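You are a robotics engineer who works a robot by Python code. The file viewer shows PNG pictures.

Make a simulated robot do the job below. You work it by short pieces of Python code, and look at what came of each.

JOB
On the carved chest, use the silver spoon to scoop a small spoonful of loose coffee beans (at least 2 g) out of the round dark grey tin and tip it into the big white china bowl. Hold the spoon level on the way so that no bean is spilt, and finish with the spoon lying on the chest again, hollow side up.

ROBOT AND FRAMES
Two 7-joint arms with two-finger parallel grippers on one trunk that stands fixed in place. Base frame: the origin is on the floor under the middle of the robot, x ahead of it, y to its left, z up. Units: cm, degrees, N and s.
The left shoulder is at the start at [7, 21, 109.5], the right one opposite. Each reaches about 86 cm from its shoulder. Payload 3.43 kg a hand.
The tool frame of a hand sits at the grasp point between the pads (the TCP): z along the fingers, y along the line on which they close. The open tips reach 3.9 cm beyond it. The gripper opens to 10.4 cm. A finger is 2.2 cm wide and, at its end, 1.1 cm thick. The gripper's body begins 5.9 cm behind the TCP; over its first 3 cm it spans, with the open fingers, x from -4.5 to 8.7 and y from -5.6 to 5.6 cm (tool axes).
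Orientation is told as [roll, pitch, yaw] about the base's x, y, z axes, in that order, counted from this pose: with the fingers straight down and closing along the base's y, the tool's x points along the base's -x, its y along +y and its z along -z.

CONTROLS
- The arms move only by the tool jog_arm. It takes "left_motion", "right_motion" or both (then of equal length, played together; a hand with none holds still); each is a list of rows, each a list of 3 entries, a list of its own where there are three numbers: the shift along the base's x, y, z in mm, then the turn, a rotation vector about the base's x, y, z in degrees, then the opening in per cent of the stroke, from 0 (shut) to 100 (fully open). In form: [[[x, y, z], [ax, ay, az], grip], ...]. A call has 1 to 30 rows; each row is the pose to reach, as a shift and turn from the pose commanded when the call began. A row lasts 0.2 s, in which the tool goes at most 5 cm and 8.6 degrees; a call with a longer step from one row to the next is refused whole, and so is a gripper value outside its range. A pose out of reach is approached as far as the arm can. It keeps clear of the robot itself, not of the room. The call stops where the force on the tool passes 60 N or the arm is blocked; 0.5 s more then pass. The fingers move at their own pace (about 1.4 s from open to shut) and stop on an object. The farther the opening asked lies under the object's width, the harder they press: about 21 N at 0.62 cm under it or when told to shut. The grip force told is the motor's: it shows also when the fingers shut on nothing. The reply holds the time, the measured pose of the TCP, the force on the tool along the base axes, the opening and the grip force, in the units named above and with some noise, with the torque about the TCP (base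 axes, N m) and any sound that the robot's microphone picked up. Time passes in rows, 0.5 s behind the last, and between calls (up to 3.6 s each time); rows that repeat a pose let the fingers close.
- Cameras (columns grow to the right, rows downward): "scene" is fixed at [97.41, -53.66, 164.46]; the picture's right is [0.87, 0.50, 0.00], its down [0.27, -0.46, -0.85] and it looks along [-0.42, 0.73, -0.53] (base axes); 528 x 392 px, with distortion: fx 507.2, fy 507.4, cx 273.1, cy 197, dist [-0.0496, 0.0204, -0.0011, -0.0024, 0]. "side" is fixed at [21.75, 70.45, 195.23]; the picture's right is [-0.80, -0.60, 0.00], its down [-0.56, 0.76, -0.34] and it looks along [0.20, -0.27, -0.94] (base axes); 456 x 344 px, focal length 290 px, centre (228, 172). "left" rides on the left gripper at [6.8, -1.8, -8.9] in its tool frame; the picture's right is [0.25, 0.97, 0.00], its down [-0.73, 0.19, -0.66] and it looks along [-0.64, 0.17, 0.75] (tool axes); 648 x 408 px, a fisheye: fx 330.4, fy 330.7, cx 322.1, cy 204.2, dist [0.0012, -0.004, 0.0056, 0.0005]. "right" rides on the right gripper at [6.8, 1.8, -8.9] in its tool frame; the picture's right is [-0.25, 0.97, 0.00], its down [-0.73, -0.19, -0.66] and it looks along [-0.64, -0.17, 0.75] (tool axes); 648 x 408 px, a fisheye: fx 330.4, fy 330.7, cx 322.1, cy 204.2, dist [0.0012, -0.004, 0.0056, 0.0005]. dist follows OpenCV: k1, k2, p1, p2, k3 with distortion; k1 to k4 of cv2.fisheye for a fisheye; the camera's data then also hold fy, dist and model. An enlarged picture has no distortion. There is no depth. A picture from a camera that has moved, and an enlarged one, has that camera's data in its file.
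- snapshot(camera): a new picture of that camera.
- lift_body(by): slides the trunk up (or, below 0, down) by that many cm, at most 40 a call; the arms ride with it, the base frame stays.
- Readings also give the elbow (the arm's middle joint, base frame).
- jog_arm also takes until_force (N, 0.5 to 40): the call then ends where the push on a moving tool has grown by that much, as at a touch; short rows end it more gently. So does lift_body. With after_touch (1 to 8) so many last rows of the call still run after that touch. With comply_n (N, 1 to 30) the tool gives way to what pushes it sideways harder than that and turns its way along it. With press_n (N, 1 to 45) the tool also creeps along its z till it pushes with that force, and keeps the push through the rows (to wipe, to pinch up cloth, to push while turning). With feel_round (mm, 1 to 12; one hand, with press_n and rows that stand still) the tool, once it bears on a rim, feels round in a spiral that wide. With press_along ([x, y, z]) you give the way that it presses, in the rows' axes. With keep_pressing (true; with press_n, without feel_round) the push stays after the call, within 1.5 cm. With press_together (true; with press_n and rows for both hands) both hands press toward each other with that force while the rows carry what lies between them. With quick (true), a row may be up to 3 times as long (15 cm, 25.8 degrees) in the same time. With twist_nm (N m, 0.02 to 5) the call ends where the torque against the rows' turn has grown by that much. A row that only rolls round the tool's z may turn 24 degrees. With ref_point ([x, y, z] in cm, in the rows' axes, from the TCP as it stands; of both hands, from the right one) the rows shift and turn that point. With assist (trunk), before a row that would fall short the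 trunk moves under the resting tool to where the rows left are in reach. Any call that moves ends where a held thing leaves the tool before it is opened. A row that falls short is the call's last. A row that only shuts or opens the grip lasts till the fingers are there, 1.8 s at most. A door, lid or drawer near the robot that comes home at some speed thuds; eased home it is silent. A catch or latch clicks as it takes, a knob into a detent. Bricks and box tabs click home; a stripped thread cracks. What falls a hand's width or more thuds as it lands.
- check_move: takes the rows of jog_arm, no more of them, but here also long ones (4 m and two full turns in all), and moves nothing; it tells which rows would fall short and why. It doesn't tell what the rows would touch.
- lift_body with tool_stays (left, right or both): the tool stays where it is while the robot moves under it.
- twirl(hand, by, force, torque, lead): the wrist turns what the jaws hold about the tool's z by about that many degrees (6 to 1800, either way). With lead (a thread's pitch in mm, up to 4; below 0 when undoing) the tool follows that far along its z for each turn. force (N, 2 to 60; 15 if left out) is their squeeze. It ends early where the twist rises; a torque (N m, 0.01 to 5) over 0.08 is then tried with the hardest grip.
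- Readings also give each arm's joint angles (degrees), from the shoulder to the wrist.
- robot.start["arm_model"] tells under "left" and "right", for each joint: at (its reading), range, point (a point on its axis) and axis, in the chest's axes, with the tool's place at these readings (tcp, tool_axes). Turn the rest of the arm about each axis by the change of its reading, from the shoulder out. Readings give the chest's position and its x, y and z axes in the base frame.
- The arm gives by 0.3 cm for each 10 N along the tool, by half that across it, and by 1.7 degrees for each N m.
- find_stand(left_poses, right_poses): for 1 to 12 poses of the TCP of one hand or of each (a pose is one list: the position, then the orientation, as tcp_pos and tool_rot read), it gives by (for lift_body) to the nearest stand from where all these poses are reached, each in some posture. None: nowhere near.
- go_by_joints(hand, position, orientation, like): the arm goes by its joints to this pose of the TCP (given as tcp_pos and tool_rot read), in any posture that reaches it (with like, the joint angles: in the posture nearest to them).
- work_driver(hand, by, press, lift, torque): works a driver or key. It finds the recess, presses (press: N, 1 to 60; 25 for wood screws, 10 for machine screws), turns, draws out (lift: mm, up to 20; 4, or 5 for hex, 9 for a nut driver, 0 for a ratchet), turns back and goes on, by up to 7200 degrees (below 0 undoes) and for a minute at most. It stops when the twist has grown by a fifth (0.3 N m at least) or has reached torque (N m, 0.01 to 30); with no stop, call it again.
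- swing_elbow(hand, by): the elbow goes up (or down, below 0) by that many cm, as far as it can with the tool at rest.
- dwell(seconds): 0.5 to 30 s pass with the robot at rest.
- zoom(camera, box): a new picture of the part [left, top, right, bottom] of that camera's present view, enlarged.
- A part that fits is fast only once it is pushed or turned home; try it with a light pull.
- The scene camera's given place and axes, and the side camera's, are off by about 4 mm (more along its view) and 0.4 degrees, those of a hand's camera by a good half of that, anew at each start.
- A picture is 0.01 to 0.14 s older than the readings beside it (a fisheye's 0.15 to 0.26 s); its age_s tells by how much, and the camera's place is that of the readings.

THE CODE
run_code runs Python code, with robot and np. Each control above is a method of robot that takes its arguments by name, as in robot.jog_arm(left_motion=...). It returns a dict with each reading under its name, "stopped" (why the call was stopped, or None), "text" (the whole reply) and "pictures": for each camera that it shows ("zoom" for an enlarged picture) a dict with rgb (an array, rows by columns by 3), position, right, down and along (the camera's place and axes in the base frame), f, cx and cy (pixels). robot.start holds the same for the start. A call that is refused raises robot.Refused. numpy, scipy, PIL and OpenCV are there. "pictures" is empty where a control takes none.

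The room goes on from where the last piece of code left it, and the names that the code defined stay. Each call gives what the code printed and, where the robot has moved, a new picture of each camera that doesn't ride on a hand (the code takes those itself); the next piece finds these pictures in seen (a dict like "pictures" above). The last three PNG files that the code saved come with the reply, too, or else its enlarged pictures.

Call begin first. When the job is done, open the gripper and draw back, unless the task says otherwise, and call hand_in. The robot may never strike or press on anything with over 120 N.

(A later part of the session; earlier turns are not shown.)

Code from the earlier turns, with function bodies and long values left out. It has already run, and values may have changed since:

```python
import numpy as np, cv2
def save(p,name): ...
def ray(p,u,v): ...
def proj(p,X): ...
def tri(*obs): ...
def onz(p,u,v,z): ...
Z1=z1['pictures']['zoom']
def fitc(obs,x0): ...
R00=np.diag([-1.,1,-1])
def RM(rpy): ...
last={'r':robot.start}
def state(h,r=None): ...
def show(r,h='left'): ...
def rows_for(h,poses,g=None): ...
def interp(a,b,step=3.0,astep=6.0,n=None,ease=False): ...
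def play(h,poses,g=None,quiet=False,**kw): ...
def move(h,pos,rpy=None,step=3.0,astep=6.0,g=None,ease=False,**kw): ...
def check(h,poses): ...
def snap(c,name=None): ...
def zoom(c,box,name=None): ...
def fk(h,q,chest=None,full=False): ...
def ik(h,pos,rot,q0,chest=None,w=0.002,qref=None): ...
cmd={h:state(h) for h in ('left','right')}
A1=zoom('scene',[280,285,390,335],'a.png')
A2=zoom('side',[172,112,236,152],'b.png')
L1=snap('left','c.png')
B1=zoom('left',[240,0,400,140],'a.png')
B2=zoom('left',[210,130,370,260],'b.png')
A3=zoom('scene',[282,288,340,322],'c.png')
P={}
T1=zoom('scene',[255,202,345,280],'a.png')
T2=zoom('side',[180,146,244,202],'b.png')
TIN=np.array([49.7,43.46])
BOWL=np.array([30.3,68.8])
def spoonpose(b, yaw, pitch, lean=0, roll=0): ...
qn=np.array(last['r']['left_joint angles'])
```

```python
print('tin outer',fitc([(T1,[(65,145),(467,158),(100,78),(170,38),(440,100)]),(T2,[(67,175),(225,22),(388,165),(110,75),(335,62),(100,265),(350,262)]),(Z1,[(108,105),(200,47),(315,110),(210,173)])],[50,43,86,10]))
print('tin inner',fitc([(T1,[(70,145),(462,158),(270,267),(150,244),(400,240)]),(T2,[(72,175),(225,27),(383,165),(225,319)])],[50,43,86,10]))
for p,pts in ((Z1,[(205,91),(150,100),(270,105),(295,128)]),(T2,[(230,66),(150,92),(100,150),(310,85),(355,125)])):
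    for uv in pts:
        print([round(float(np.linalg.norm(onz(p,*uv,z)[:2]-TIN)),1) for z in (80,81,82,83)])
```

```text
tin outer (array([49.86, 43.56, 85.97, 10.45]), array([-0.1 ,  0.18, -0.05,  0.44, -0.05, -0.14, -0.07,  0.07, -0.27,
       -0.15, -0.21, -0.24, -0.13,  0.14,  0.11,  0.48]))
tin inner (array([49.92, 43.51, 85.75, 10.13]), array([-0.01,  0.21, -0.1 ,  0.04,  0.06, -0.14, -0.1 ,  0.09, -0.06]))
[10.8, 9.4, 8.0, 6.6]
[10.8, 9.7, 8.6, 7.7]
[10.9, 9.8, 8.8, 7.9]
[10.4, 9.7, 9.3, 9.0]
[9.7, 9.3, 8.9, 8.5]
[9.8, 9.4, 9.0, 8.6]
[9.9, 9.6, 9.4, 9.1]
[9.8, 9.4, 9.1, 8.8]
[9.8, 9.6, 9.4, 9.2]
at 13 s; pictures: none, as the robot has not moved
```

```python
TIN=np.array([49.9,43.52])
lean=10
for dz in (20,27):
  ch=np.array([0.45,0.29,109.8+dz])
  yaw=110;d=np.array([np.cos(np.radians(yaw)),np.sin(np.radians(yaw))])
  ks=[(np.array([60.5,26.8,82.2]),RM([0,-lean,18])),spoonpose([*TIN,95],yaw,0,lean),spoonpose([*(TIN-2*d),82],yaw,40,lean),spoonpose([*(TIN+5*d),81],yaw,20,lean),spoonpose([*(TIN+5*d),98],yaw,0,lean),spoonpose([*BOWL,98],120,0,lean)]
  q=qn.copy();print('dz',dz)
  for p,R in ks:
    q,er=ik('left',p,R,q,ch);print('  ',q.round(),round(er,2),fk('left',q,ch,full=True)[2][3].round())
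  for y2 in (120,140,160,180):
    q2=q.copy();print(' yaw',y2)
    for pt in (0,35,68):
      p,R=spoonpose([*BOWL,86],y2,pt,lean)
      q2,er=ik('left',p,R,q2,ch);print('      ',q2.round(),round(er,2),fk('left',q2,ch,full=True)[2][3].round())
```

```text
dz 20
   [ 31.   2.  -1.  67.  26. -88.  -8.] 0.0 [ 28.  22. 101.]
   [  34.   10.   -2.   84.    0. -115.  105.] 6.16 [ 29.  27. 102.]
   [  38.   -4.   47.   83.    0. -115.   73.] 3.55 [ 31.  21. 103.]
   [  28.    5.   26.   85.    6. -114.   79.] 0.01 [ 26.  26. 100.]
   [  33.   14.    4.   88.    0. -115.   99.] 8.13 [ 28.  30. 102.]
   [  16.   26.   37.   98.    0. -115.   77.] 7.63 [ 18.  38. 100.]
 yaw 120
       [  12.   23.   35.   92.    3. -114.   78.] 0.01 [16. 37. 99.]
       [  35.   34.   66.   57.    0. -115.   54.] 7.39 [ 24.  43. 108.]
       [  40.   67.   89.    2.    0. -115.   48.] 1.02 [ 14.  55. 121.]
 yaw 140
       [  21.   29.   28.   75.   10. -111.   93.] 0.0 [ 21.  40. 102.]
       [  36.   29.   69.   70.    0. -115.   72.] 3.9 [ 25.  41. 106.]
       [  48.   66.   70.    2.   62. -115.    2.] 0.57 [ 16.  55. 123.]
 yaw 160
       [  35.   35.   21.   50.   25. -103.   96.] 0.0 [ 26.  42. 108.]
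       [  35.   29.   66.   76.   10. -115.   84.] 0.01 [ 25.  41. 106.]
       [  44.   43.  104.   54.    0. -115.   68.] 4.91 [ 23.  48. 112.]
 yaw 180
       [ 56.  45.  18.  12.   1. -84. 132.] 0.44 [ 29.  47. 118.]
       [  35.   30.   65.   75.   12. -106.  100.] 0.0 [ 25.  41. 106.]
       [  50.   31.  105.   85.    0. -115.   77.] 1.43 [ 29.  42. 110.]
dz 27
   [ 31.   1.   4.  53.  12. -75.   2.] 0.0 [ 28.  22. 108.]
   [  30.   10.   -2.   83.    0. -115.  106.] 1.44 [ 28.  27. 108.]
   [  34.   -2.   45.   78.   10. -112.   63.] 0.0 [ 29.  22. 108.]
   [  26.    5.   25.   75.   16. -102.   70.] 0.0 [ 25.  25. 106.]
   [  29.   13.    3.   87.    0. -115.  100.] 3.51 [ 27.  29. 108.]
   [  14.   24.   37.   95.    0. -115.   78.] 3.01 [ 17.  37. 106.]
 yaw 120
       [  10.   21.   34.   82.    4. -102.   78.] 0.0 [ 16.  35. 105.]
       [  30.   27.   70.   65.    0. -115.   51.] 2.8 [ 23.  40. 111.]
       [  32.   59.   94.   10.   -0. -115.   44.] 1.5 [ 15.  53. 123.]
 yaw 140
       [ 21.  27.  27.  64.  16. -98.  88.] 0.0 [ 21.  38. 109.]
       [  31.   26.   68.   70.   10. -114.   62.] 0.01 [ 24.  39. 111.]
       [  34.   55.   87.   20.   42. -115.   18.] 0.01 [ 17.  52. 122.]
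 yaw 160
       [ 38.  33.  25.  34.  21. -87.  99.] 0.0 [ 27.  42. 115.]
       [  32.   27.   67.   68.   20. -105.   72.] 0.0 [ 24.  40. 112.]
       [  39.   39.  109.   57.    1. -115.   63.] 1.17 [ 23.  45. 116.]
 yaw 180
       [ 49.  42.  22.  11.   0. -76. 133.] 2.53 [ 28.  46. 122.]
       [ 33.  27.  70.  67.  11. -95.  97.] 0.0 [ 25.  40. 112.]
       [  43.   30.  107.   77.   17. -111.   59.] 0.0 [ 27.  41. 115.]
at 13 s; pictures: none, as the robot has not moved
```

```python
for lean in (10,14):
 for yaw in (100,115):
  for y2 in (155,175):
    d=np.array([np.cos(np.radians(yaw)),np.sin(np.radians(yaw))])
    ks=[(np.array([60,26.6,82.2]),RM([0,-lean,18])),(np.array([60,26.6,92]),RM([0,-lean,18])),spoonpose([*TIN,91],yaw,0,lean),spoonpose([*(TIN-3*d),82],yaw,42,lean),spoonpose([*(TIN+5*d),81],yaw,20,lean),spoonpose([*(TIN+5*d),97],yaw,0,lean),spoonpose([34,63,97],135,0,lean),spoonpose([27,68,97],140,0,lean),spoonpose([25,70,86],145,0,lean),spoonpose([28,68,84],y2,35,lean),spoonpose([31,66,84],y2,68,lean)]
    print(lean,yaw,y2,end=' ');check('left',ks)
```

```text
10 100 155 every row is in reach
10 100 175 every row is in reach
10 115 155 every row is in reach
10 115 175 every row is in reach
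14 100 155 every row is in reach
14 100 175 every row is in reach
14 115 155 every row is in reach
14 115 175 every row is in reach
at 13 s; pictures: scene, side
```

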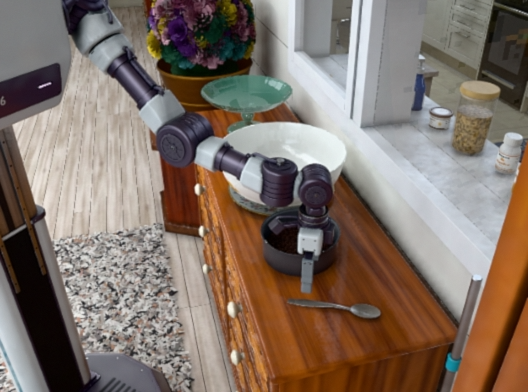

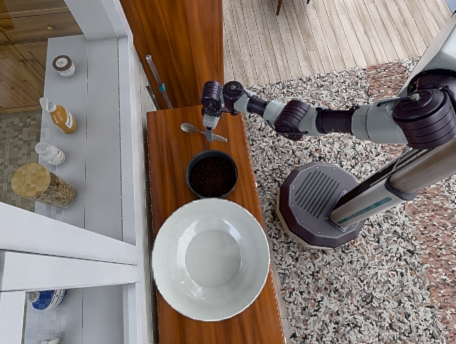

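```python
lean=8
move('left',[60.05,26.65,88],[0,-lean,17.7],g=45)
move('left',[60.05,26.65,84],[0,-lean,17.7],step=1)
L2=snap('left','a.png');B3=zoom('left',[200,40,420,260],'b.png')
A4=zoom('scene',[280,270,350,322],'c.png')
```

```text
t 14.1 pos [59.76, 26.74, 88.03] rot [0.1, -7.8, 17.8] F [-0.6, -0.6, 0.4] T [0.0, 0.01, -0.02] open 4.69 gf 0.1 q [32.0, -0.8, 5.5, 54.0, 24.9, -76.8, -11.4] elb [28.32, 20.57, 112.91] stop None
t 15.3 pos [60.02, 26.81, 84.04] rot [0.1, -7.7, 17.8] F [0.3, 0.1, 1.0] T [-0.03, 0.02, -0.02] open 4.69 gf 0.0 q [34.7, -1.1, 9.6, 41.7, 20.2, -66.8, -9.2] elb [29.82, 20.8, 113.97] stop None
at 15 s; pictures: scene, side, a.png, b.png, c.png
```

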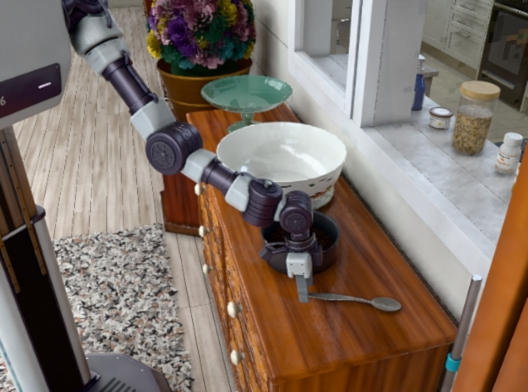

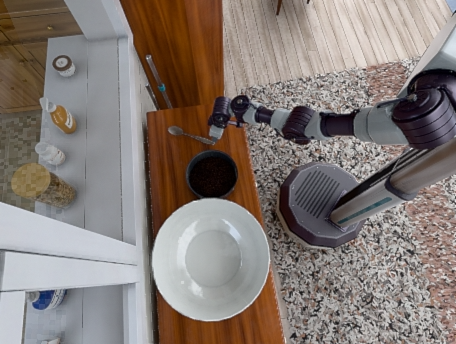

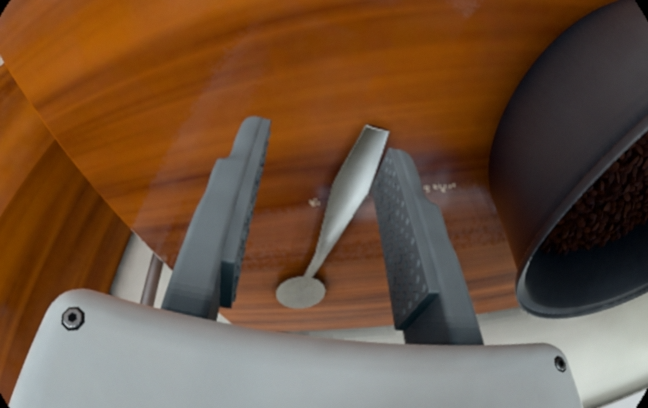

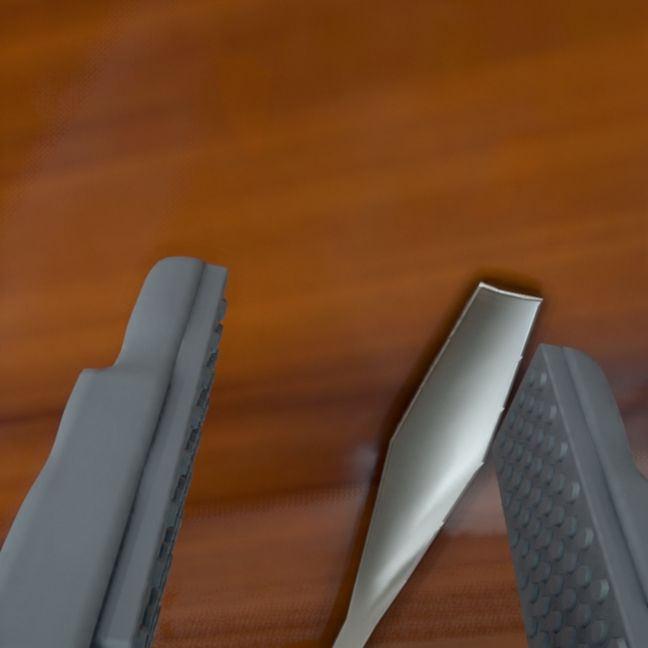

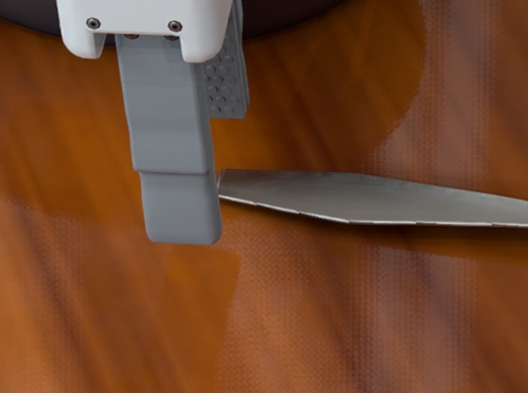

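```python
move('left',[62,28.5,90],[0,-lean,17.7],step=1.5)
last['r']=robot.dwell(seconds=1)
B4=zoom('left',[230,20,430,260],'a.png')
A5=zoom('scene',[300,280,410,330],'b.png')
A6=zoom('side',[160,112,224,160],'c.png')
for k,uv in dict(endR=(481,283),endL=(543,298),wR=(391,441),wL=(483,463)).items(): print(k,onz(B3,*uv,79.0 if k[0]=='w' else 78.7).round(2))
```

```text
t 16.7 pos [62.08, 28.52, 90.18] rot [0.1, -7.8, 17.8] F [0.5, 0.1, -0.7] T [-0.02, -0.01, -0.02] open 4.69 gf 0.1 q [36.2, 1.0, 6.6, 50.4, 23.2, -77.7, -11.4] elb [30.41, 22.03, 114.9] stop None
endR [60.1  29.21 78.7 ]
endL [59.72 30.39 78.7 ]
wR [64.23 29.97 79.  ]
wL [63.66 32.06 79.  ]
at 18 s; pictures: scene, side, a.png, b.png, c.png
```

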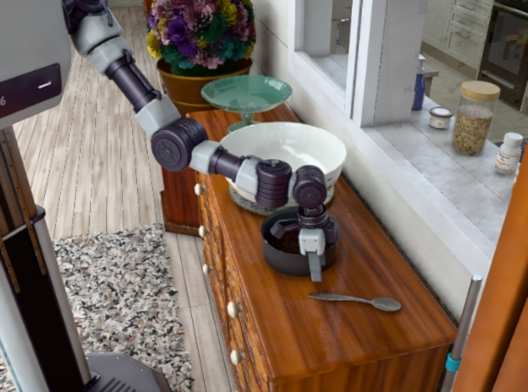

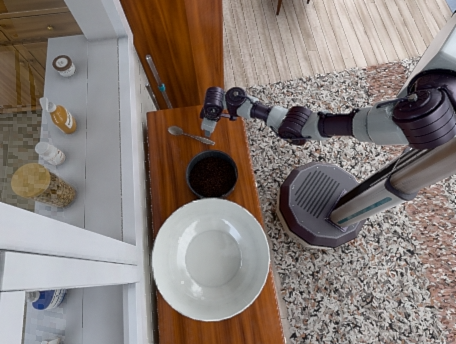

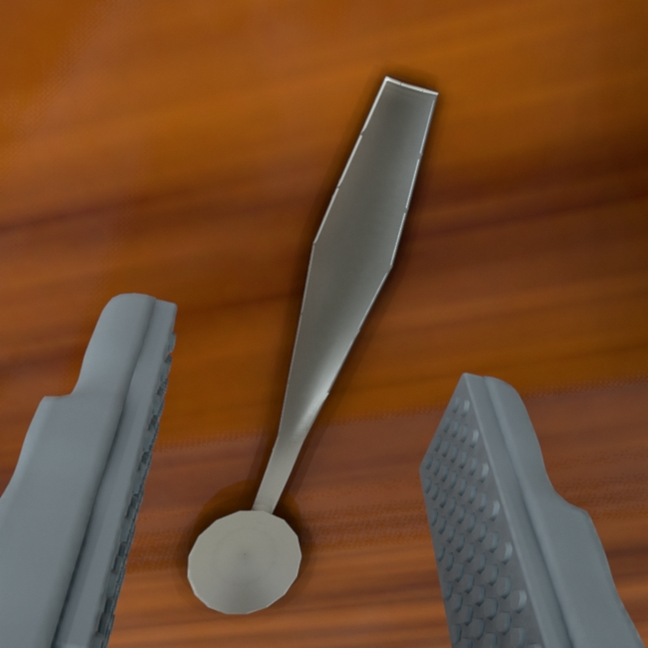

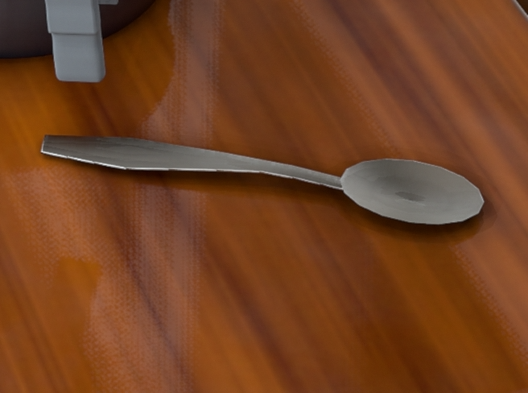

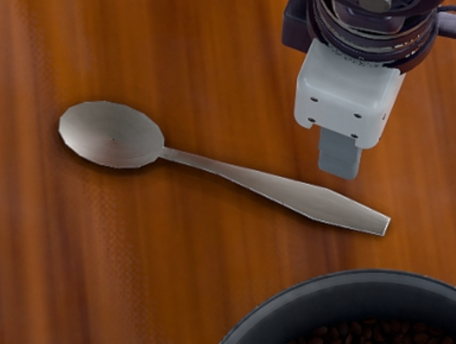

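```python
P2={}
P2['endR']=tri((B4,386,76),(A5,41,151),(A6,390,218))
P2['endL']=tri((B4,438,93),(A5,45,135),(A6,384,236))
P2['wideR']=tri((B4,313,244),(A5,127,169),(A6,327,189))
P2['wideL']=tri((B4,392,266),(A5,136,138),(A6,314,219))
P2['neck']=tri((B4,263,511),(A5,342,182),(A6,163,152))
P2['tip']=tri((B4,232,613),(A5,484,201),(A6,59,125))
for k,v in P2.items(): print(k,v,(v[0]-P[k][0]).round(2))
print('hand cams only')
print(tri((B4,386,76),(B3,481,283)),tri((B4,438,93),(B3,543,298)),tri((B4,313,244),(B3,391,441)),tri((B4,392,266),(B3,483,463)))
for k,uv in dict(endR=(386,76),endL=(438,93),wR=(313,244),wL=(392,266),tip=(232,613)).items(): print(k,onz(B4,*uv,{'w':79.0,'e':78.7,'t':79.2}[k[0]]).round(2))
```

```text
endR (array([59.81, 29.41, 78.79]), [0.34, 0.08, 0.31]) [3.45 4.48 0.09]
endL (array([59.42, 30.62, 78.74]), [0.37, 0.07, 0.35]) [3.48 4.48 0.08]
wideR (array([64.14, 30.23, 78.98]), [0.32, 0.05, 0.35]) [ 3.49  4.47 -0.01]
wideL (array([63.55, 32.39, 79.01]), [0.29, 0.15, 0.38]) [3.5  4.5  0.02]
neck (array([73.88, 34.4 , 79.31]), [0.31, 0.11, 0.39]) [3.47 4.46 0.07]
tip (array([80.41, 36.73, 79.21]), [0.37, 0.11, 0.44]) [3.41 4.63 0.04]
hand cams only
(array([60.29, 29.43, 78.29]), [0.02, 0.02]) (array([59.97, 30.73, 78.14]), [0.03, 0.03]) (array([64.82, 30.36, 78.3 ]), [0.0, 0.0]) (array([64.18, 32.56, 78.32]), [0.03, 0.03])
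endR [60.16 29.34 78.7 ]
endL [59.8  30.58 78.7 ]
wR [64.48 30.15 79.  ]
wL [63.84 32.3  79.  ]
tip [80.93 36.66 79.2 ]
at 18 s; pictures: none, as the robot has not moved
```

```python
c0=cmd['left']
r=robot.lift_body(by=-5,tool_stays='left');last['r']=r;show(r)
cmd['right']=state('right')
move('left',[63.6,31.15,88],[0,-lean,17.9],step=1.5)
move('left',[63.6,31.15,84.2],[0,-lean,17.9],step=0.8)
last['r']=robot.dwell(seconds=0.5);show(last['r'])
B3=zoom('left',[200,40,420,260],'b.png')
A4=zoom('scene',[300,265,370,317],'c.png')
```

```text
t 19.3 pos [61.87, 28.64, 90.13] rot [0.1, -7.8, 17.8] F [0.0, 0.6, 0.1] T [-0.02, 0.02, -0.01] open 4.69 gf 0.1 q [35.5, 2.6, 1.4, 60.5, 29.1, -88.1, -13.8] elb [30.1, 22.44, 109.55] stop None
t 20.3 pos [63.65, 31.28, 88.07] rot [0.1, -7.7, 17.8] F [-0.2, 0.9, 0.1] T [0.01, 0.02, 0.0] open 4.69 gf 0.0 q [40.4, 3.2, 7.8, 48.1, 23.9, -79.9, -14.2] elb [32.35, 23.36, 111.75] stop None
t 21.7 pos [63.69, 31.26, 84.14] rot [0.1, -7.7, 17.8] F [1.0, 0.6, -0.9] T [0.02, -0.02, 0.01] open 4.69 gf 0.1 q [42.2, 3.0, 11.3, 37.5, 19.8, -70.5, -12.1] elb [32.86, 23.21, 112.46] stop None
t 22.2 pos [63.66, 31.25, 84.15] rot [0.1, -7.8, 17.8] F [0.1, 0.0, 0.4] T [-0.02, 0.01, -0.01] open 4.69 gf 0.0 q [42.2, 3.0, 11.3, 37.6, 19.8, -70.5, -12.1] elb [32.86, 23.21, 112.46] stop None
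at 22 s; pictures: scene, side, b.png, c.png
```

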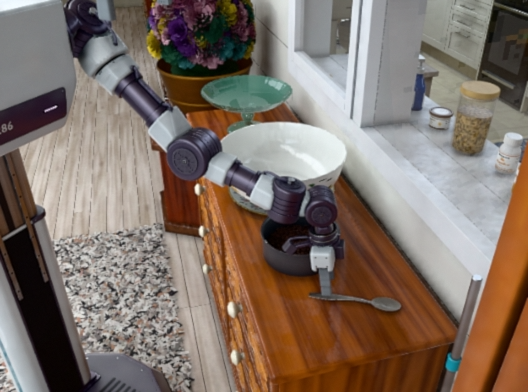

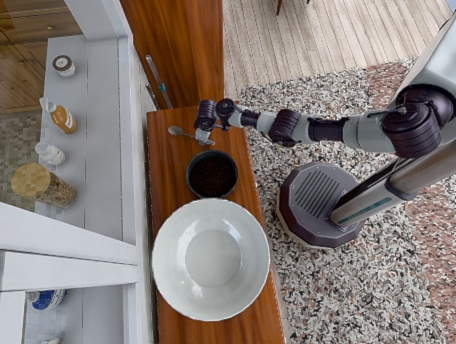

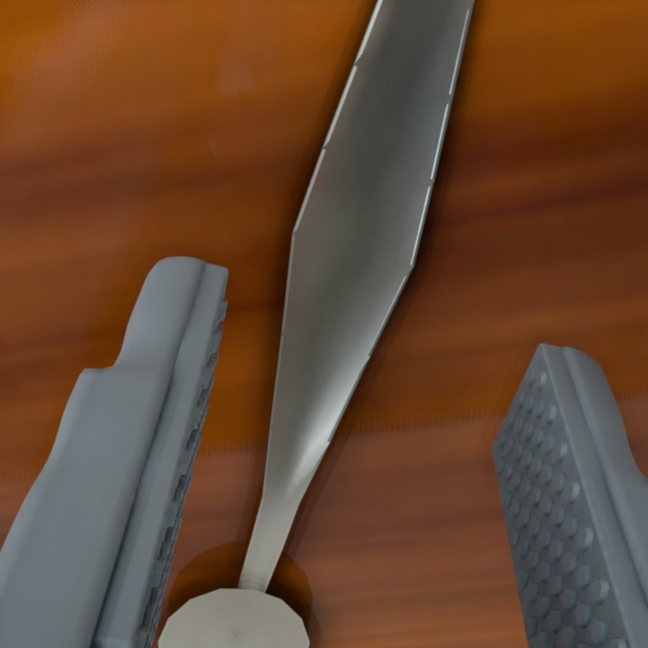

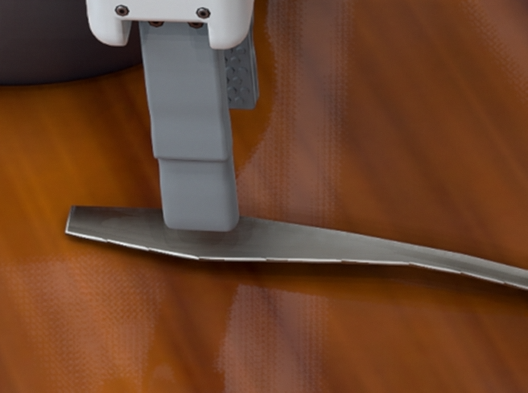

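```python
p,R=state('left');T=R.as_matrix()@R00
print(tri((B4,313,244),(B3,293,234)),tri((B4,392,266),(B3,413,266)))
for z in (78.6,79.0):
    print(onz(B3,293,234,z).round(2),onz(B3,413,266,z).round(2),onz(B3,253,590,z+0.2).round(2))
for tp in ([1.1,-2.35,3.9],[1.1,2.35,3.9],[-1.1,2.35,3.9]): print((p+T@tp).round(2),proj(B3,p+T@tp).round())
for tp in ([1.1,-3.4,3.9],[-1.1,-3.4,3.9]): print(proj(A4,p+T@tp).round())
r=move('left',[63.6,31.15,81.4],step=0.12,until_force=3)
B5=zoom('left',[200,40,420,260],'b.png')
A4=zoom('scene',[300,270,370,322],'c.png')
```

```text
(array([64.66, 30.28, 78.68]), [0.04, 0.04]) (array([63.8 , 32.28, 79.12]), [0.03, 0.03])
[64.74 30.33 78.6 ] [64.1  32.51 78.6 ] [74.95 34.69 78.8 ]
[64.5  30.23 79.  ] [63.88 32.35 79.  ] [74.41 34.47 79.2 ]
[63.84 28.85 80.13] [[229. 199.]]
[62.41 33.32 80.14] [[513. 270.]]
[64.48 33.99 80.44] [[469. 379.]]
[[170. 281.]]
[[240. 284.]]
t 28.1 pos [63.54, 31.18, 81.36] rot [0.1, -7.7, 17.9] F [0.2, -0.1, 0.3] T [-0.01, 0.01, 0.0] open 4.69 gf 0.1 q [46.1, 4.1, 12.8, 24.0, 15.1, -61.1, -8.2] elb [34.48, 24.08, 114.55] stop None
at 28 s; pictures: scene, side, b.png, c.png
```

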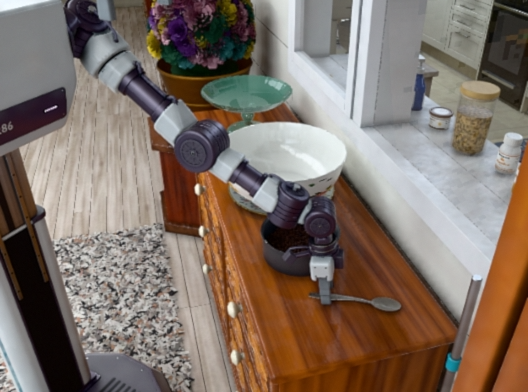

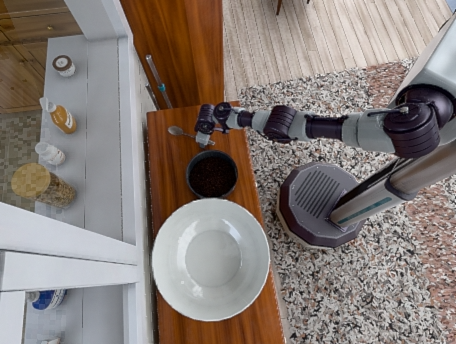

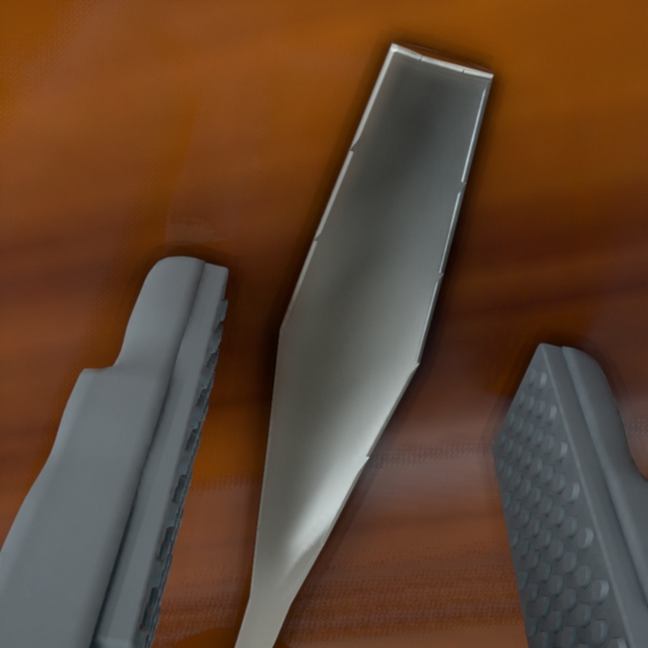

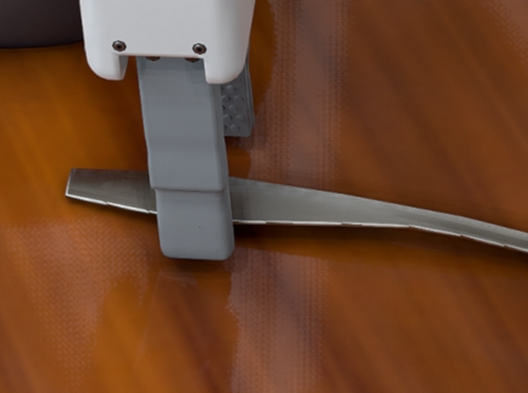

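```python
p,R=state('left');T=R.as_matrix()@R00
def tool_ray(pic,u,v):
    p,R=state('left');T=R.as_matrix()@R00
    o,d=ray(pic,u,v);return T.T@(o-p),T.T@d
for uv,y in (((228,268),-2.35),((541,344),2.35),((492,447),2.35)):
    o,d=tool_ray(B5,*uv);print(o.round(2),(o+d*(y-o[1])/d[1]).round(2), [(o+d*(x-o[0])/d[0]).round(2) for x in (1.1,-1.1)])
print(tri((B5,280,333),(B3,293,234),(B4,313,244)),tri((B5,419,364),(B3,413,266),(B4,392,266)))
print(tri((B5,392,44),(B4,386,76)),tri((B5,493,74),(B4,438,93)))
for uv in ((280,333),(419,364)):
    o,d=tool_ray(B5,*uv);print([(o+d*(z-o[2])/d[2]).round(2) for z in (2,2.5,3)])
```

```text
[ 6.74 -1.77 -9.  ] [-0.86 -2.35  5.5 ] [array([ 1.1 , -2.2 ,  1.76]), array([-1.1 , -2.37,  5.95])]
[ 6.74 -1.77 -9.  ] [1.11 2.35 1.67] [array([1.1 , 2.36, 1.69]), array([-1.1 ,  3.97,  5.86])]
[ 6.74 -1.77 -9.  ] [-0.89  2.35  1.74] [array([ 1.1 ,  1.27, -1.07]), array([-1.1 ,  2.46,  2.03])]
(array([64.83, 30.33, 78.36]), [0.06, 0.06, 0.04]) (array([64.36, 32.72, 77.99]), [0.03, 0.06, 0.05])
(array([60.24, 29.4 , 78.21]), [0.08, 0.08]) (array([60.77, 31.75, 74.79]), [0.05, 0.05])
[array([ 0.14, -1.31,  2.  ]), array([-0.16, -1.29,  2.5 ]), array([-0.46, -1.27,  3.  ])]
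[array([0.14, 0.83, 2.  ]), array([-0.16,  0.94,  2.5 ]), array([-0.46,  1.06,  3.  ])]
at 28 s; pictures: none, as the robot has not moved
```

```python
r=move('left',[63.8,31.25,79.4],step=0.1,until_force=2.5)
B6=zoom('left',[200,40,420,260],'b.png')
A4=zoom('scene',[300,270,370,322],'c.png')
```

```text
clock: 30.0
left_tcp_pos: [63.7, 31.13, 81.06]
left_tool_rot: [0.1, -7.8, 17.8]
left_force: [0.2, -0.5, 0.1]
left_wrist_torque: [-0.01, 0.0, 0.01]
left_opening: 4.69
left_grip_force: 0.0
left_joint angles: [47.6, 4.8, 12.2, 19.8, 12.9, -58.6, -6.0]
left_elbow: [34.94, 24.75, 114.9]
right_tcp_pos: [44.69, 0.29, 152.35]
right_tool_rot: [-0.1, 0.1, 0.0]
right_force: [1.0, 0.1, -1.0]
right_wrist_torque: [-0.04, 0.0, 0.0]
right_opening: 10.4
right_grip_force: 0.1
right_joint angles: [163.0, -14.0, -144.8, 67.4, -58.8, 91.2, 158.6]
right_elbow: [19.45, -10.71, 168.6]
left joints allow a turn about the tool's z of: [200.0, -190.0]
trunk travel left (down, up): [-86.2, 7.8]
chest position: [0.52, 0.2, 137.11]
chest axes: [[1.0, 0.0, -0.0041], [0.0, 1.0, -0.0012], [0.0041, 0.0012, 1.0]]
stopped in row 7 (left hand): the force on the tool changed by as much as was asked; the commanded pose now lies on the row's line, as far along as the tool got
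t 30.0 pos [63.7, 31.13, 81.06] rot [0.1, -7.8, 17.8] F [0.2, -0.5, 0.1] T [-0.01, 0.0, 0.01] open 4.69 gf 0.0 q [47.6, 4.8, 12.2, 19.8, 12.9, -58.6, -6.0] elb [34.94, 24.75, 114.9] stop stopped in row 7 (left hand): the force on the tool changed by as much as was asked; the commanded pose now lies on the row's line, as far along as the tool got
at 30 s; pictures: scene, side, b.png, c.png
```

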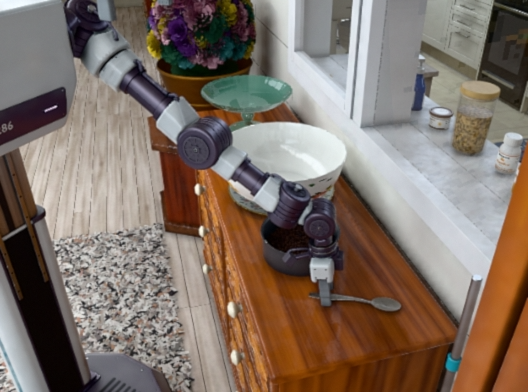

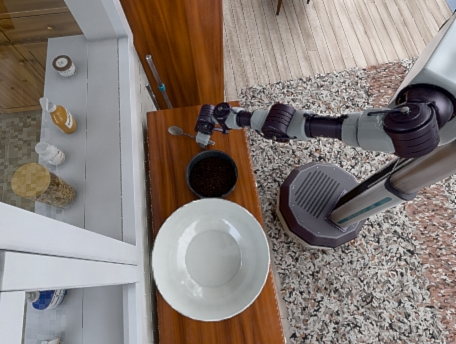

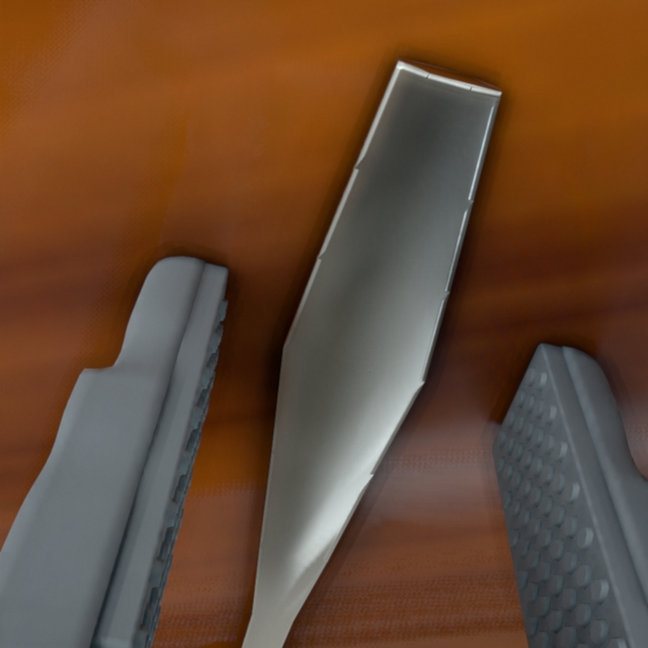

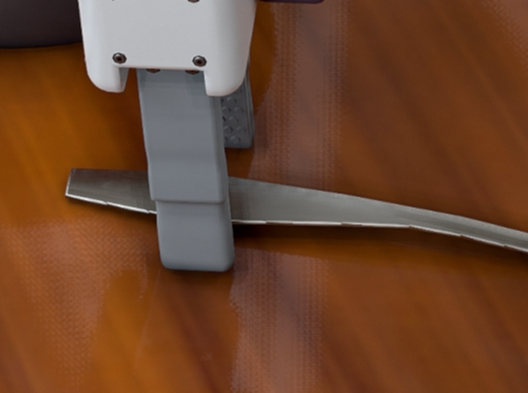

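```python
move('left',[63.7,31.15,82.0],[0,-lean,17.9],step=0.5)
r=robot.lift_body(by=-5,tool_stays='left');last['r']=r;show(r);cmd['right']=state('right')
r=move('left',[63.7,31.15,81.4],step=0.2)
for z in (81.2,81.1,81.0,80.9,80.8,80.7,80.6,80.5):
    r=play('left',[(np.array([63.7,31.15,z]),cmd['left'][1])]*4,quiet=True)
    print(z,r['left_tcp_pos'],r['left_force'],r['left_wrist_torque'])
    if r['left_force'][2]>3 or r['left_force'][2]<-3: break
A4=zoom('scene',[300,270,370,322],'c.png')
```

```text
t 31.0 pos [63.53, 31.32, 81.93] rot [-0.3, -8.2, 17.8] F [0.4, 0.4, 1.0] T [-0.01, 0.01, 0.02] open 4.69 gf 0.0 q [44.1, 3.7, 13.1, 29.1, 15.7, -63.4, -9.2] elb [33.71, 23.85, 113.31] stop None
t 32.6 pos [63.53, 31.33, 81.9] rot [-0.3, -8.2, 17.8] F [0.3, 0.3, 0.3] T [-0.01, 0.0, 0.0] open 4.69 gf 0.0 q [40.1, 2.6, 9.7, 46.6, 23.5, -77.0, -15.0] elb [32.15, 23.37, 106.5] stop None
t 34.1 pos [63.48, 31.22, 81.31] rot [-0.3, -8.1, 17.8] F [1.1, -0.1, -0.5] T [0.0, 0.0, -0.02] open 4.69 gf 0.0 q [40.7, 2.6, 10.4, 44.0, 22.7, -75.0, -14.4] elb [32.13, 22.98, 106.83] stop None
81.2 [63.62, 31.28, 81.15] [0.6, -0.4, -0.2] [-0.02, 0.02, 0.02]
81.1 [63.63, 31.31, 81.16] [-0.5, -0.4, -0.6] [0.03, -0.01, -0.02]
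81.0 [63.63, 31.31, 81.12] [-0.9, -0.4, 1.6] [0.05, 0.08, 0.03]
80.9 [63.65, 31.3, 81.11] [-2.8, 0.2, 5.3] [0.14, 0.13, 0.06]
at 38 s; pictures: scene, side, c.png
```

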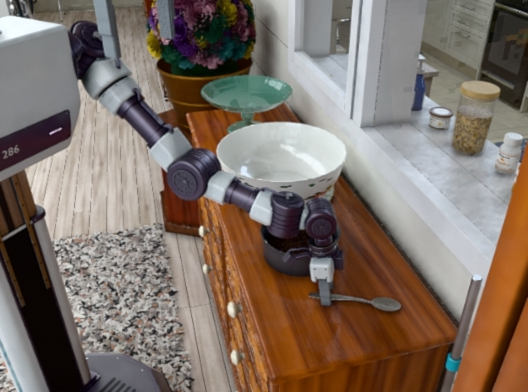

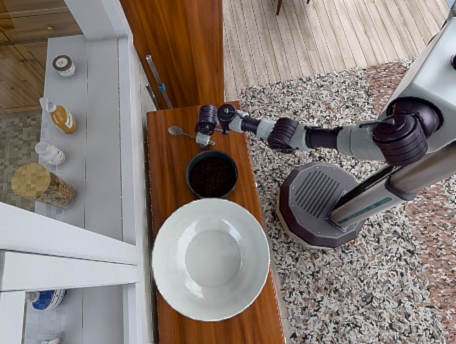

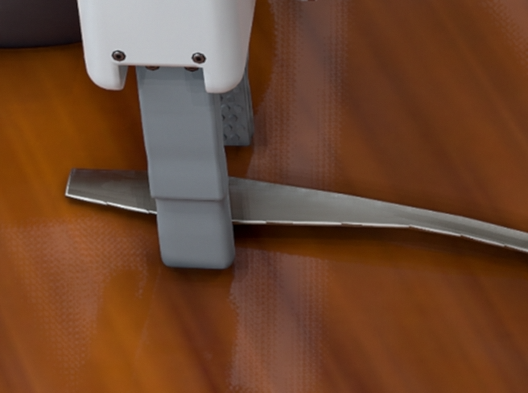

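```python
T1_=RM([0.3,0.1,18.1]).as_matrix()@R00;p1_=np.array([60.88,27.09,91.07])
for uv,y in (((208,96),-5.2),((441,152),5.2),((423,186),5.2)):
    o,d=ray(L1,*uv);o=T1_.T@(o-p1_);d=T1_.T@d;print((o+d*(y-o[1])/d[1]).round(2))
Rg=cmd['left'][1]
play('left',[(np.array([63.7,31.15,81.4]),Rg)]*2+[(np.array([63.88,31.05,81.4]),Rg)]*2+[(np.array([63.88,31.05,81.17]),Rg)]*3)
for g in (34,27):
    play('left',[cmd['left']]*3,g=g)
B6=zoom('left',[200,40,420,260],'a.png')
play('left',[cmd['left']]*5,g=0)
B7=zoom('left',[200,40,420,260],'b.png')
A4=zoom('scene',[300,265,410,330],'c.png')
```

```text
[ 0.72 -5.2   3.7 ]
[0.8  5.2  3.35]
[-1.2   5.2   3.34]
t 39.3 pos [63.72, 31.11, 81.26] rot [-0.2, -8.2, 18.0] F [0.1, 0.5, -0.1] T [-0.03, 0.02, 0.03] open 4.69 gf 0.1 q [41.2, 2.6, 10.4, 42.9, 22.4, -74.4, -14.1] elb [32.91, 23.24, 107.42] stop None
t 40.2 pos [63.75, 31.07, 81.1] rot [-0.3, -8.1, 18.0] F [-0.6, -0.7, -0.6] T [0.01, -0.01, -0.02] open 3.5 gf 0.0 q [41.4, 2.6, 10.6, 42.4, 22.3, -74.2, -14.0] elb [32.66, 22.86, 107.28] stop None
t 41.2 pos [63.7, 31.05, 81.08] rot [-0.3, -8.0, 18.1] F [0.0, -0.3, -0.1] T [0.04, 0.01, -0.02] open 2.79 gf 0.1 q [41.4, 2.6, 10.6, 42.5, 22.3, -74.4, -14.0] elb [32.66, 22.86, 107.28] stop None
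t 42.8 pos [63.74, 31.09, 81.05] rot [-0.3, -7.9, 18.1] F [0.6, -0.5, -0.6] T [-0.02, 0.04, 0.0] open 1.99 gf 20.5 q [41.6, 2.7, 10.7, 42.1, 22.1, -74.2, -14.0] elb [32.63, 23.07, 107.5] stop None
at 43 s; pictures: scene, side, a.png, b.png, c.png
```

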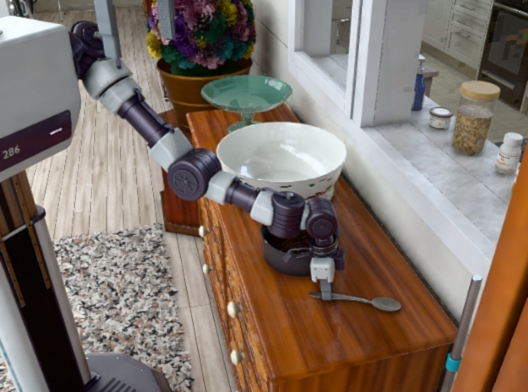

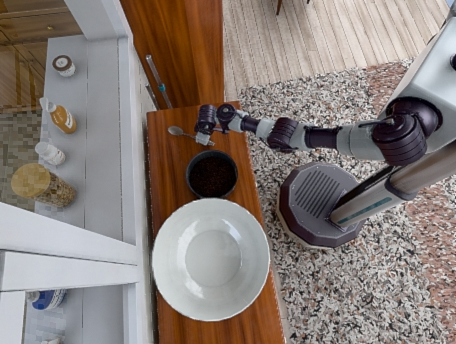

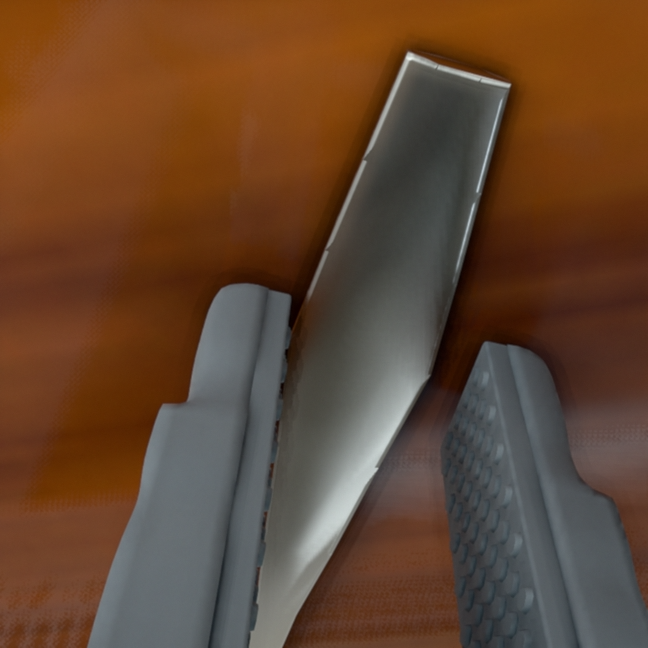

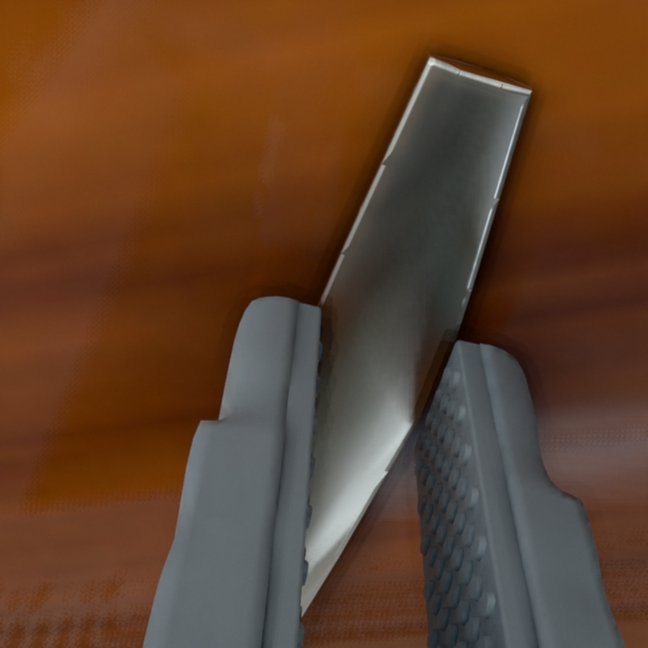

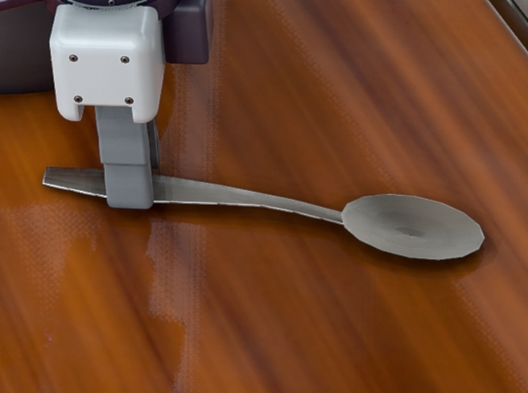

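```python
pg,Rg_m=state('left');cmd_grasp=cmd['left']
Ag=A4
move('left',[63.88,31.05,84],step=0.4)
move('left',[63.88,31.05,91],step=1)
B8=zoom('left',[200,40,420,260],'a.png')
A7=zoom('scene',[300,235,420,315],'b.png')
A8=zoom('side',[150,105,222,160],'c.png')
```

```text
t 44.9 pos [63.74, 31.24, 83.9] rot [-0.3, -8.3, 18.0] F [0.0, 0.2, 0.1] T [-0.02, 0.05, 0.0] open 1.96 gf 20.7 q [40.0, 3.0, 7.6, 50.3, 25.1, -81.0, -15.2] elb [32.0, 23.04, 106.56] stop None
t 46.8 pos [63.67, 31.15, 90.94] rot [-0.3, -8.2, 17.9] F [0.5, -1.4, -0.5] T [-0.04, -0.04, -0.05] open 1.96 gf 20.8 q [39.9, 6.0, 0.3, 63.0, 29.2, -95.4, -14.8] elb [31.95, 24.58, 106.86] stop None
at 47 s; pictures: scene, side, a.png, b.png, c.png
```

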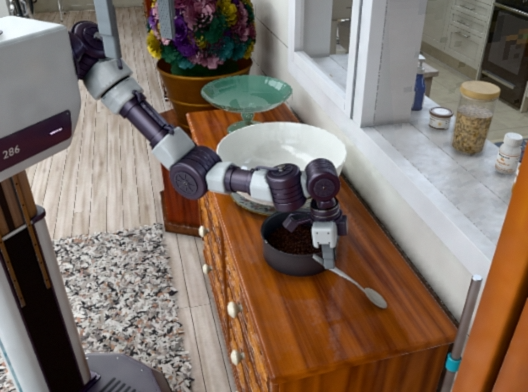

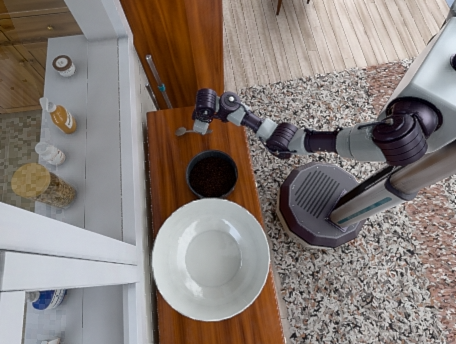

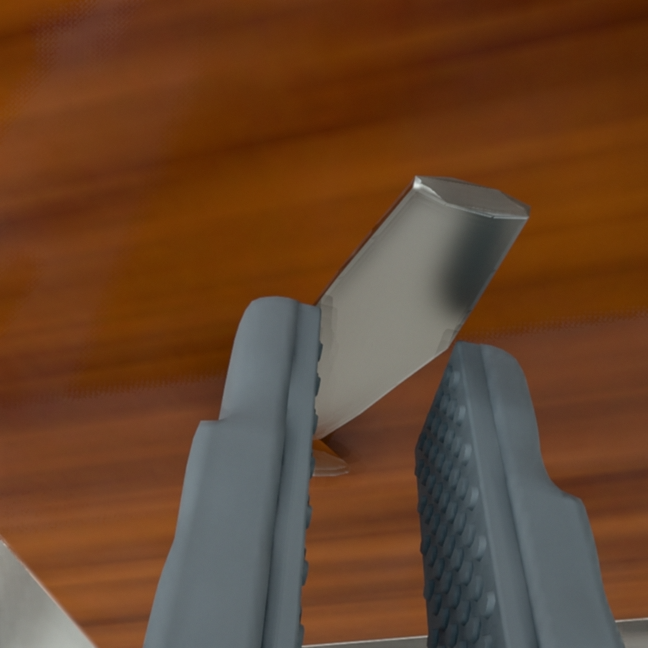

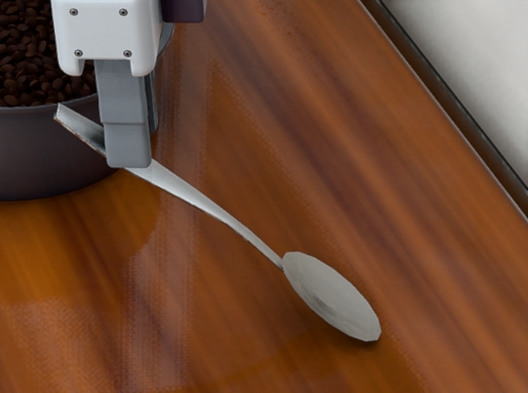

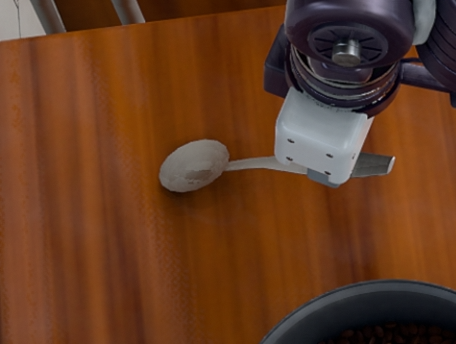

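```python
print(tri((A7,379,338),(A8,161,184)),tri((A7,283,262),(A8,227,165)),tri((A7,57,110),(A8,393,165)))
move('left',[63.88,31.05,84],step=0.5)
move('left',[63.88,31.05,81.25],step=0.2)
A9=zoom('scene',[300,265,410,330],'a.png')
for g in (17,21,26,40):
    play('left',[cmd['left']]*2,g=g)
move('left',[63.88,31.05,84],step=0.7)
move('left',[68.5,32.6,88],step=1.5)
last['r']=robot.dwell(seconds=0.5)
B9=zoom('left',[210,20,430,260],'b.png')
A10=zoom('scene',[300,280,410,330],'c.png')
```

```text
(array([76.99, 36.51, 77.21]), [0.22, 0.22]) (array([71.82, 34.12, 82.35]), [0.19, 0.19]) (array([59.65, 30.42, 90.54]), [0.24, 0.24])
t 50.1 pos [63.75, 31.25, 83.84] rot [-0.2, -8.3, 18.1] F [0.5, 1.0, 0.1] T [0.04, -0.06, 0.03] open 1.96 gf 20.9 q [39.9, 3.1, 7.6, 50.3, 24.6, -81.0, -14.6] elb [31.96, 23.34, 106.62] stop None
t 53.1 pos [63.83, 31.07, 81.22] rot [-0.4, -8.3, 17.9] F [-1.3, -0.2, 0.4] T [0.03, -0.04, -0.05] open 1.96 gf 20.4 q [41.0, 2.7, 10.4, 43.2, 21.8, -74.5, -13.5] elb [32.32, 23.35, 107.13] stop None
t 53.7 pos [63.88, 31.11, 81.19] rot [-0.3, -8.2, 17.9] F [-0.8, -0.7, -0.3] T [0.01, -0.02, -0.03] open 1.96 gf 4.7 q [41.2, 2.7, 10.5, 42.8, 21.6, -74.4, -13.5] elb [32.69, 23.46, 107.12] stop None
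t 54.7 pos [63.81, 31.07, 81.17] rot [0.0, -8.0, 17.6] F [-0.9, 0.6, -0.1] T [0.03, -0.01, -0.01] open 2.14 gf 0.0 q [41.3, 2.8, 9.9, 42.5, 21.9, -74.5, -13.3] elb [32.69, 23.28, 107.29] stop None
t 55.5 pos [63.82, 31.13, 81.16] rot [0.0, -7.9, 17.6] F [-0.1, 1.4, 0.5] T [-0.02, -0.03, 0.01] open 2.71 gf 0.1 q [41.6, 2.8, 9.9, 42.3, 21.9, -74.6, -13.2] elb [32.92, 23.39, 107.43] stop None
t 56.5 pos [63.79, 31.14, 81.11] rot [-0.1, -8.1, 17.7] F [-0.1, -0.4, 0.9] T [0.02, 0.0, 0.0] open 4.09 gf 0.0 q [41.3, 2.7, 9.9, 42.6, 21.9, -74.5, -13.3] elb [33.02, 23.21, 107.23] stop None
t 57.6 pos [63.74, 31.11, 83.94] rot [-0.1, -8.1, 17.7] F [-0.5, 0.7, 0.0] T [0.01, -0.02, -0.04] open 4.09 gf 0.0 q [40.0, 3.2, 7.1, 50.0, 24.6, -81.1, -14.4] elb [31.9, 23.5, 106.53] stop None
t 59.3 pos [68.47, 32.62, 87.86] rot [0.0, -8.1, 17.7] F [-0.4, -0.6, -0.3] T [0.01, 0.01, 0.02] open 4.09 gf 0.0 q [53.0, 5.4, 8.1, 32.4, 19.7, -76.5, -11.1] elb [36.95, 24.64, 113.07] stop None
at 60 s; pictures: scene, side, a.png, b.png, c.png
```

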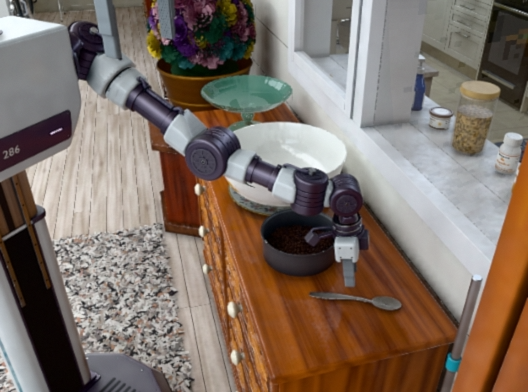

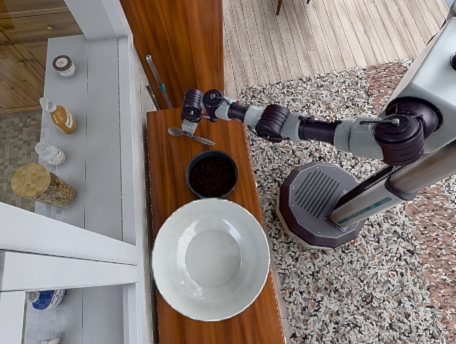

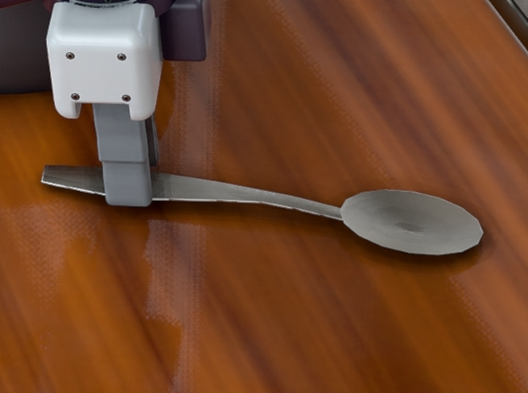

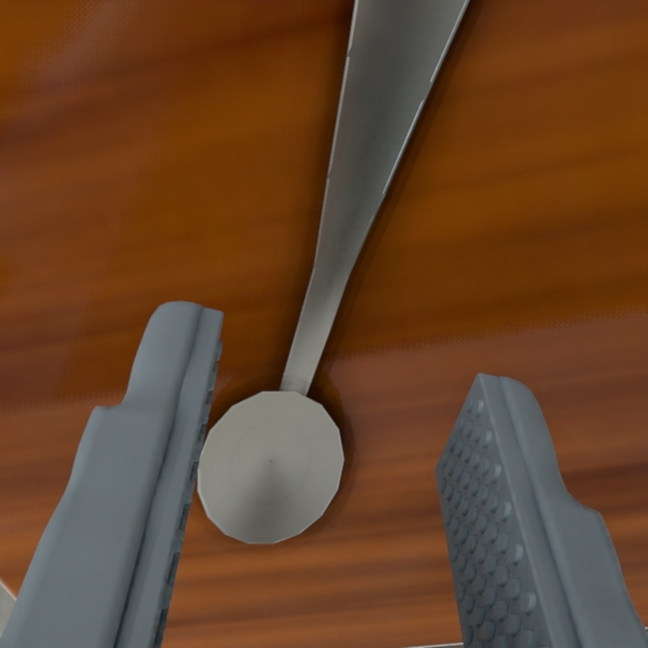

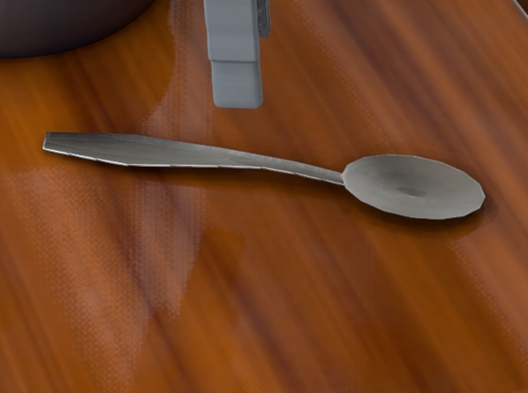

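```python
A11=zoom('side',[160,112,224,160],'a.png')
A12=zoom('scene',[345,288,405,320],'b.png')
for k,uv,z in (('bendR',(315,266),79.4),('bendL',(351,273),79.4),('neckR',(280,389),79.0),('neckL',(307,394),79.0),('tip',(256,543),79.1),('hR',(354,0),79.0),('hL',(470,0),79.0)):
    print(k,onz(B9,*uv,z).round(2))
print(tri((B9,315,266),(A10,262,167)),tri((B9,293,391),(A10,344,178)),tri((B9,256,543),(A10,485,196)))
```

```text
bendR [70.41 33.09 79.4 ]
bendL [70.1  33.89 79.4 ]
neckR [74.44 34.4  79.  ]
neckL [74.17 35.11 79.  ]
tip [80.76 37.07 79.1 ]
hR [65.49 30.9  79.  ]
hL [64.32 32.7  79.  ]
(array([70.24, 33.01, 79.74]), [0.02, 0.02]) (array([73.99, 34.6 , 79.44]), [0.03, 0.03]) (array([80.47, 36.95, 79.37]), [0.02, 0.02])
at 60 s; pictures: a.png, b.png
```

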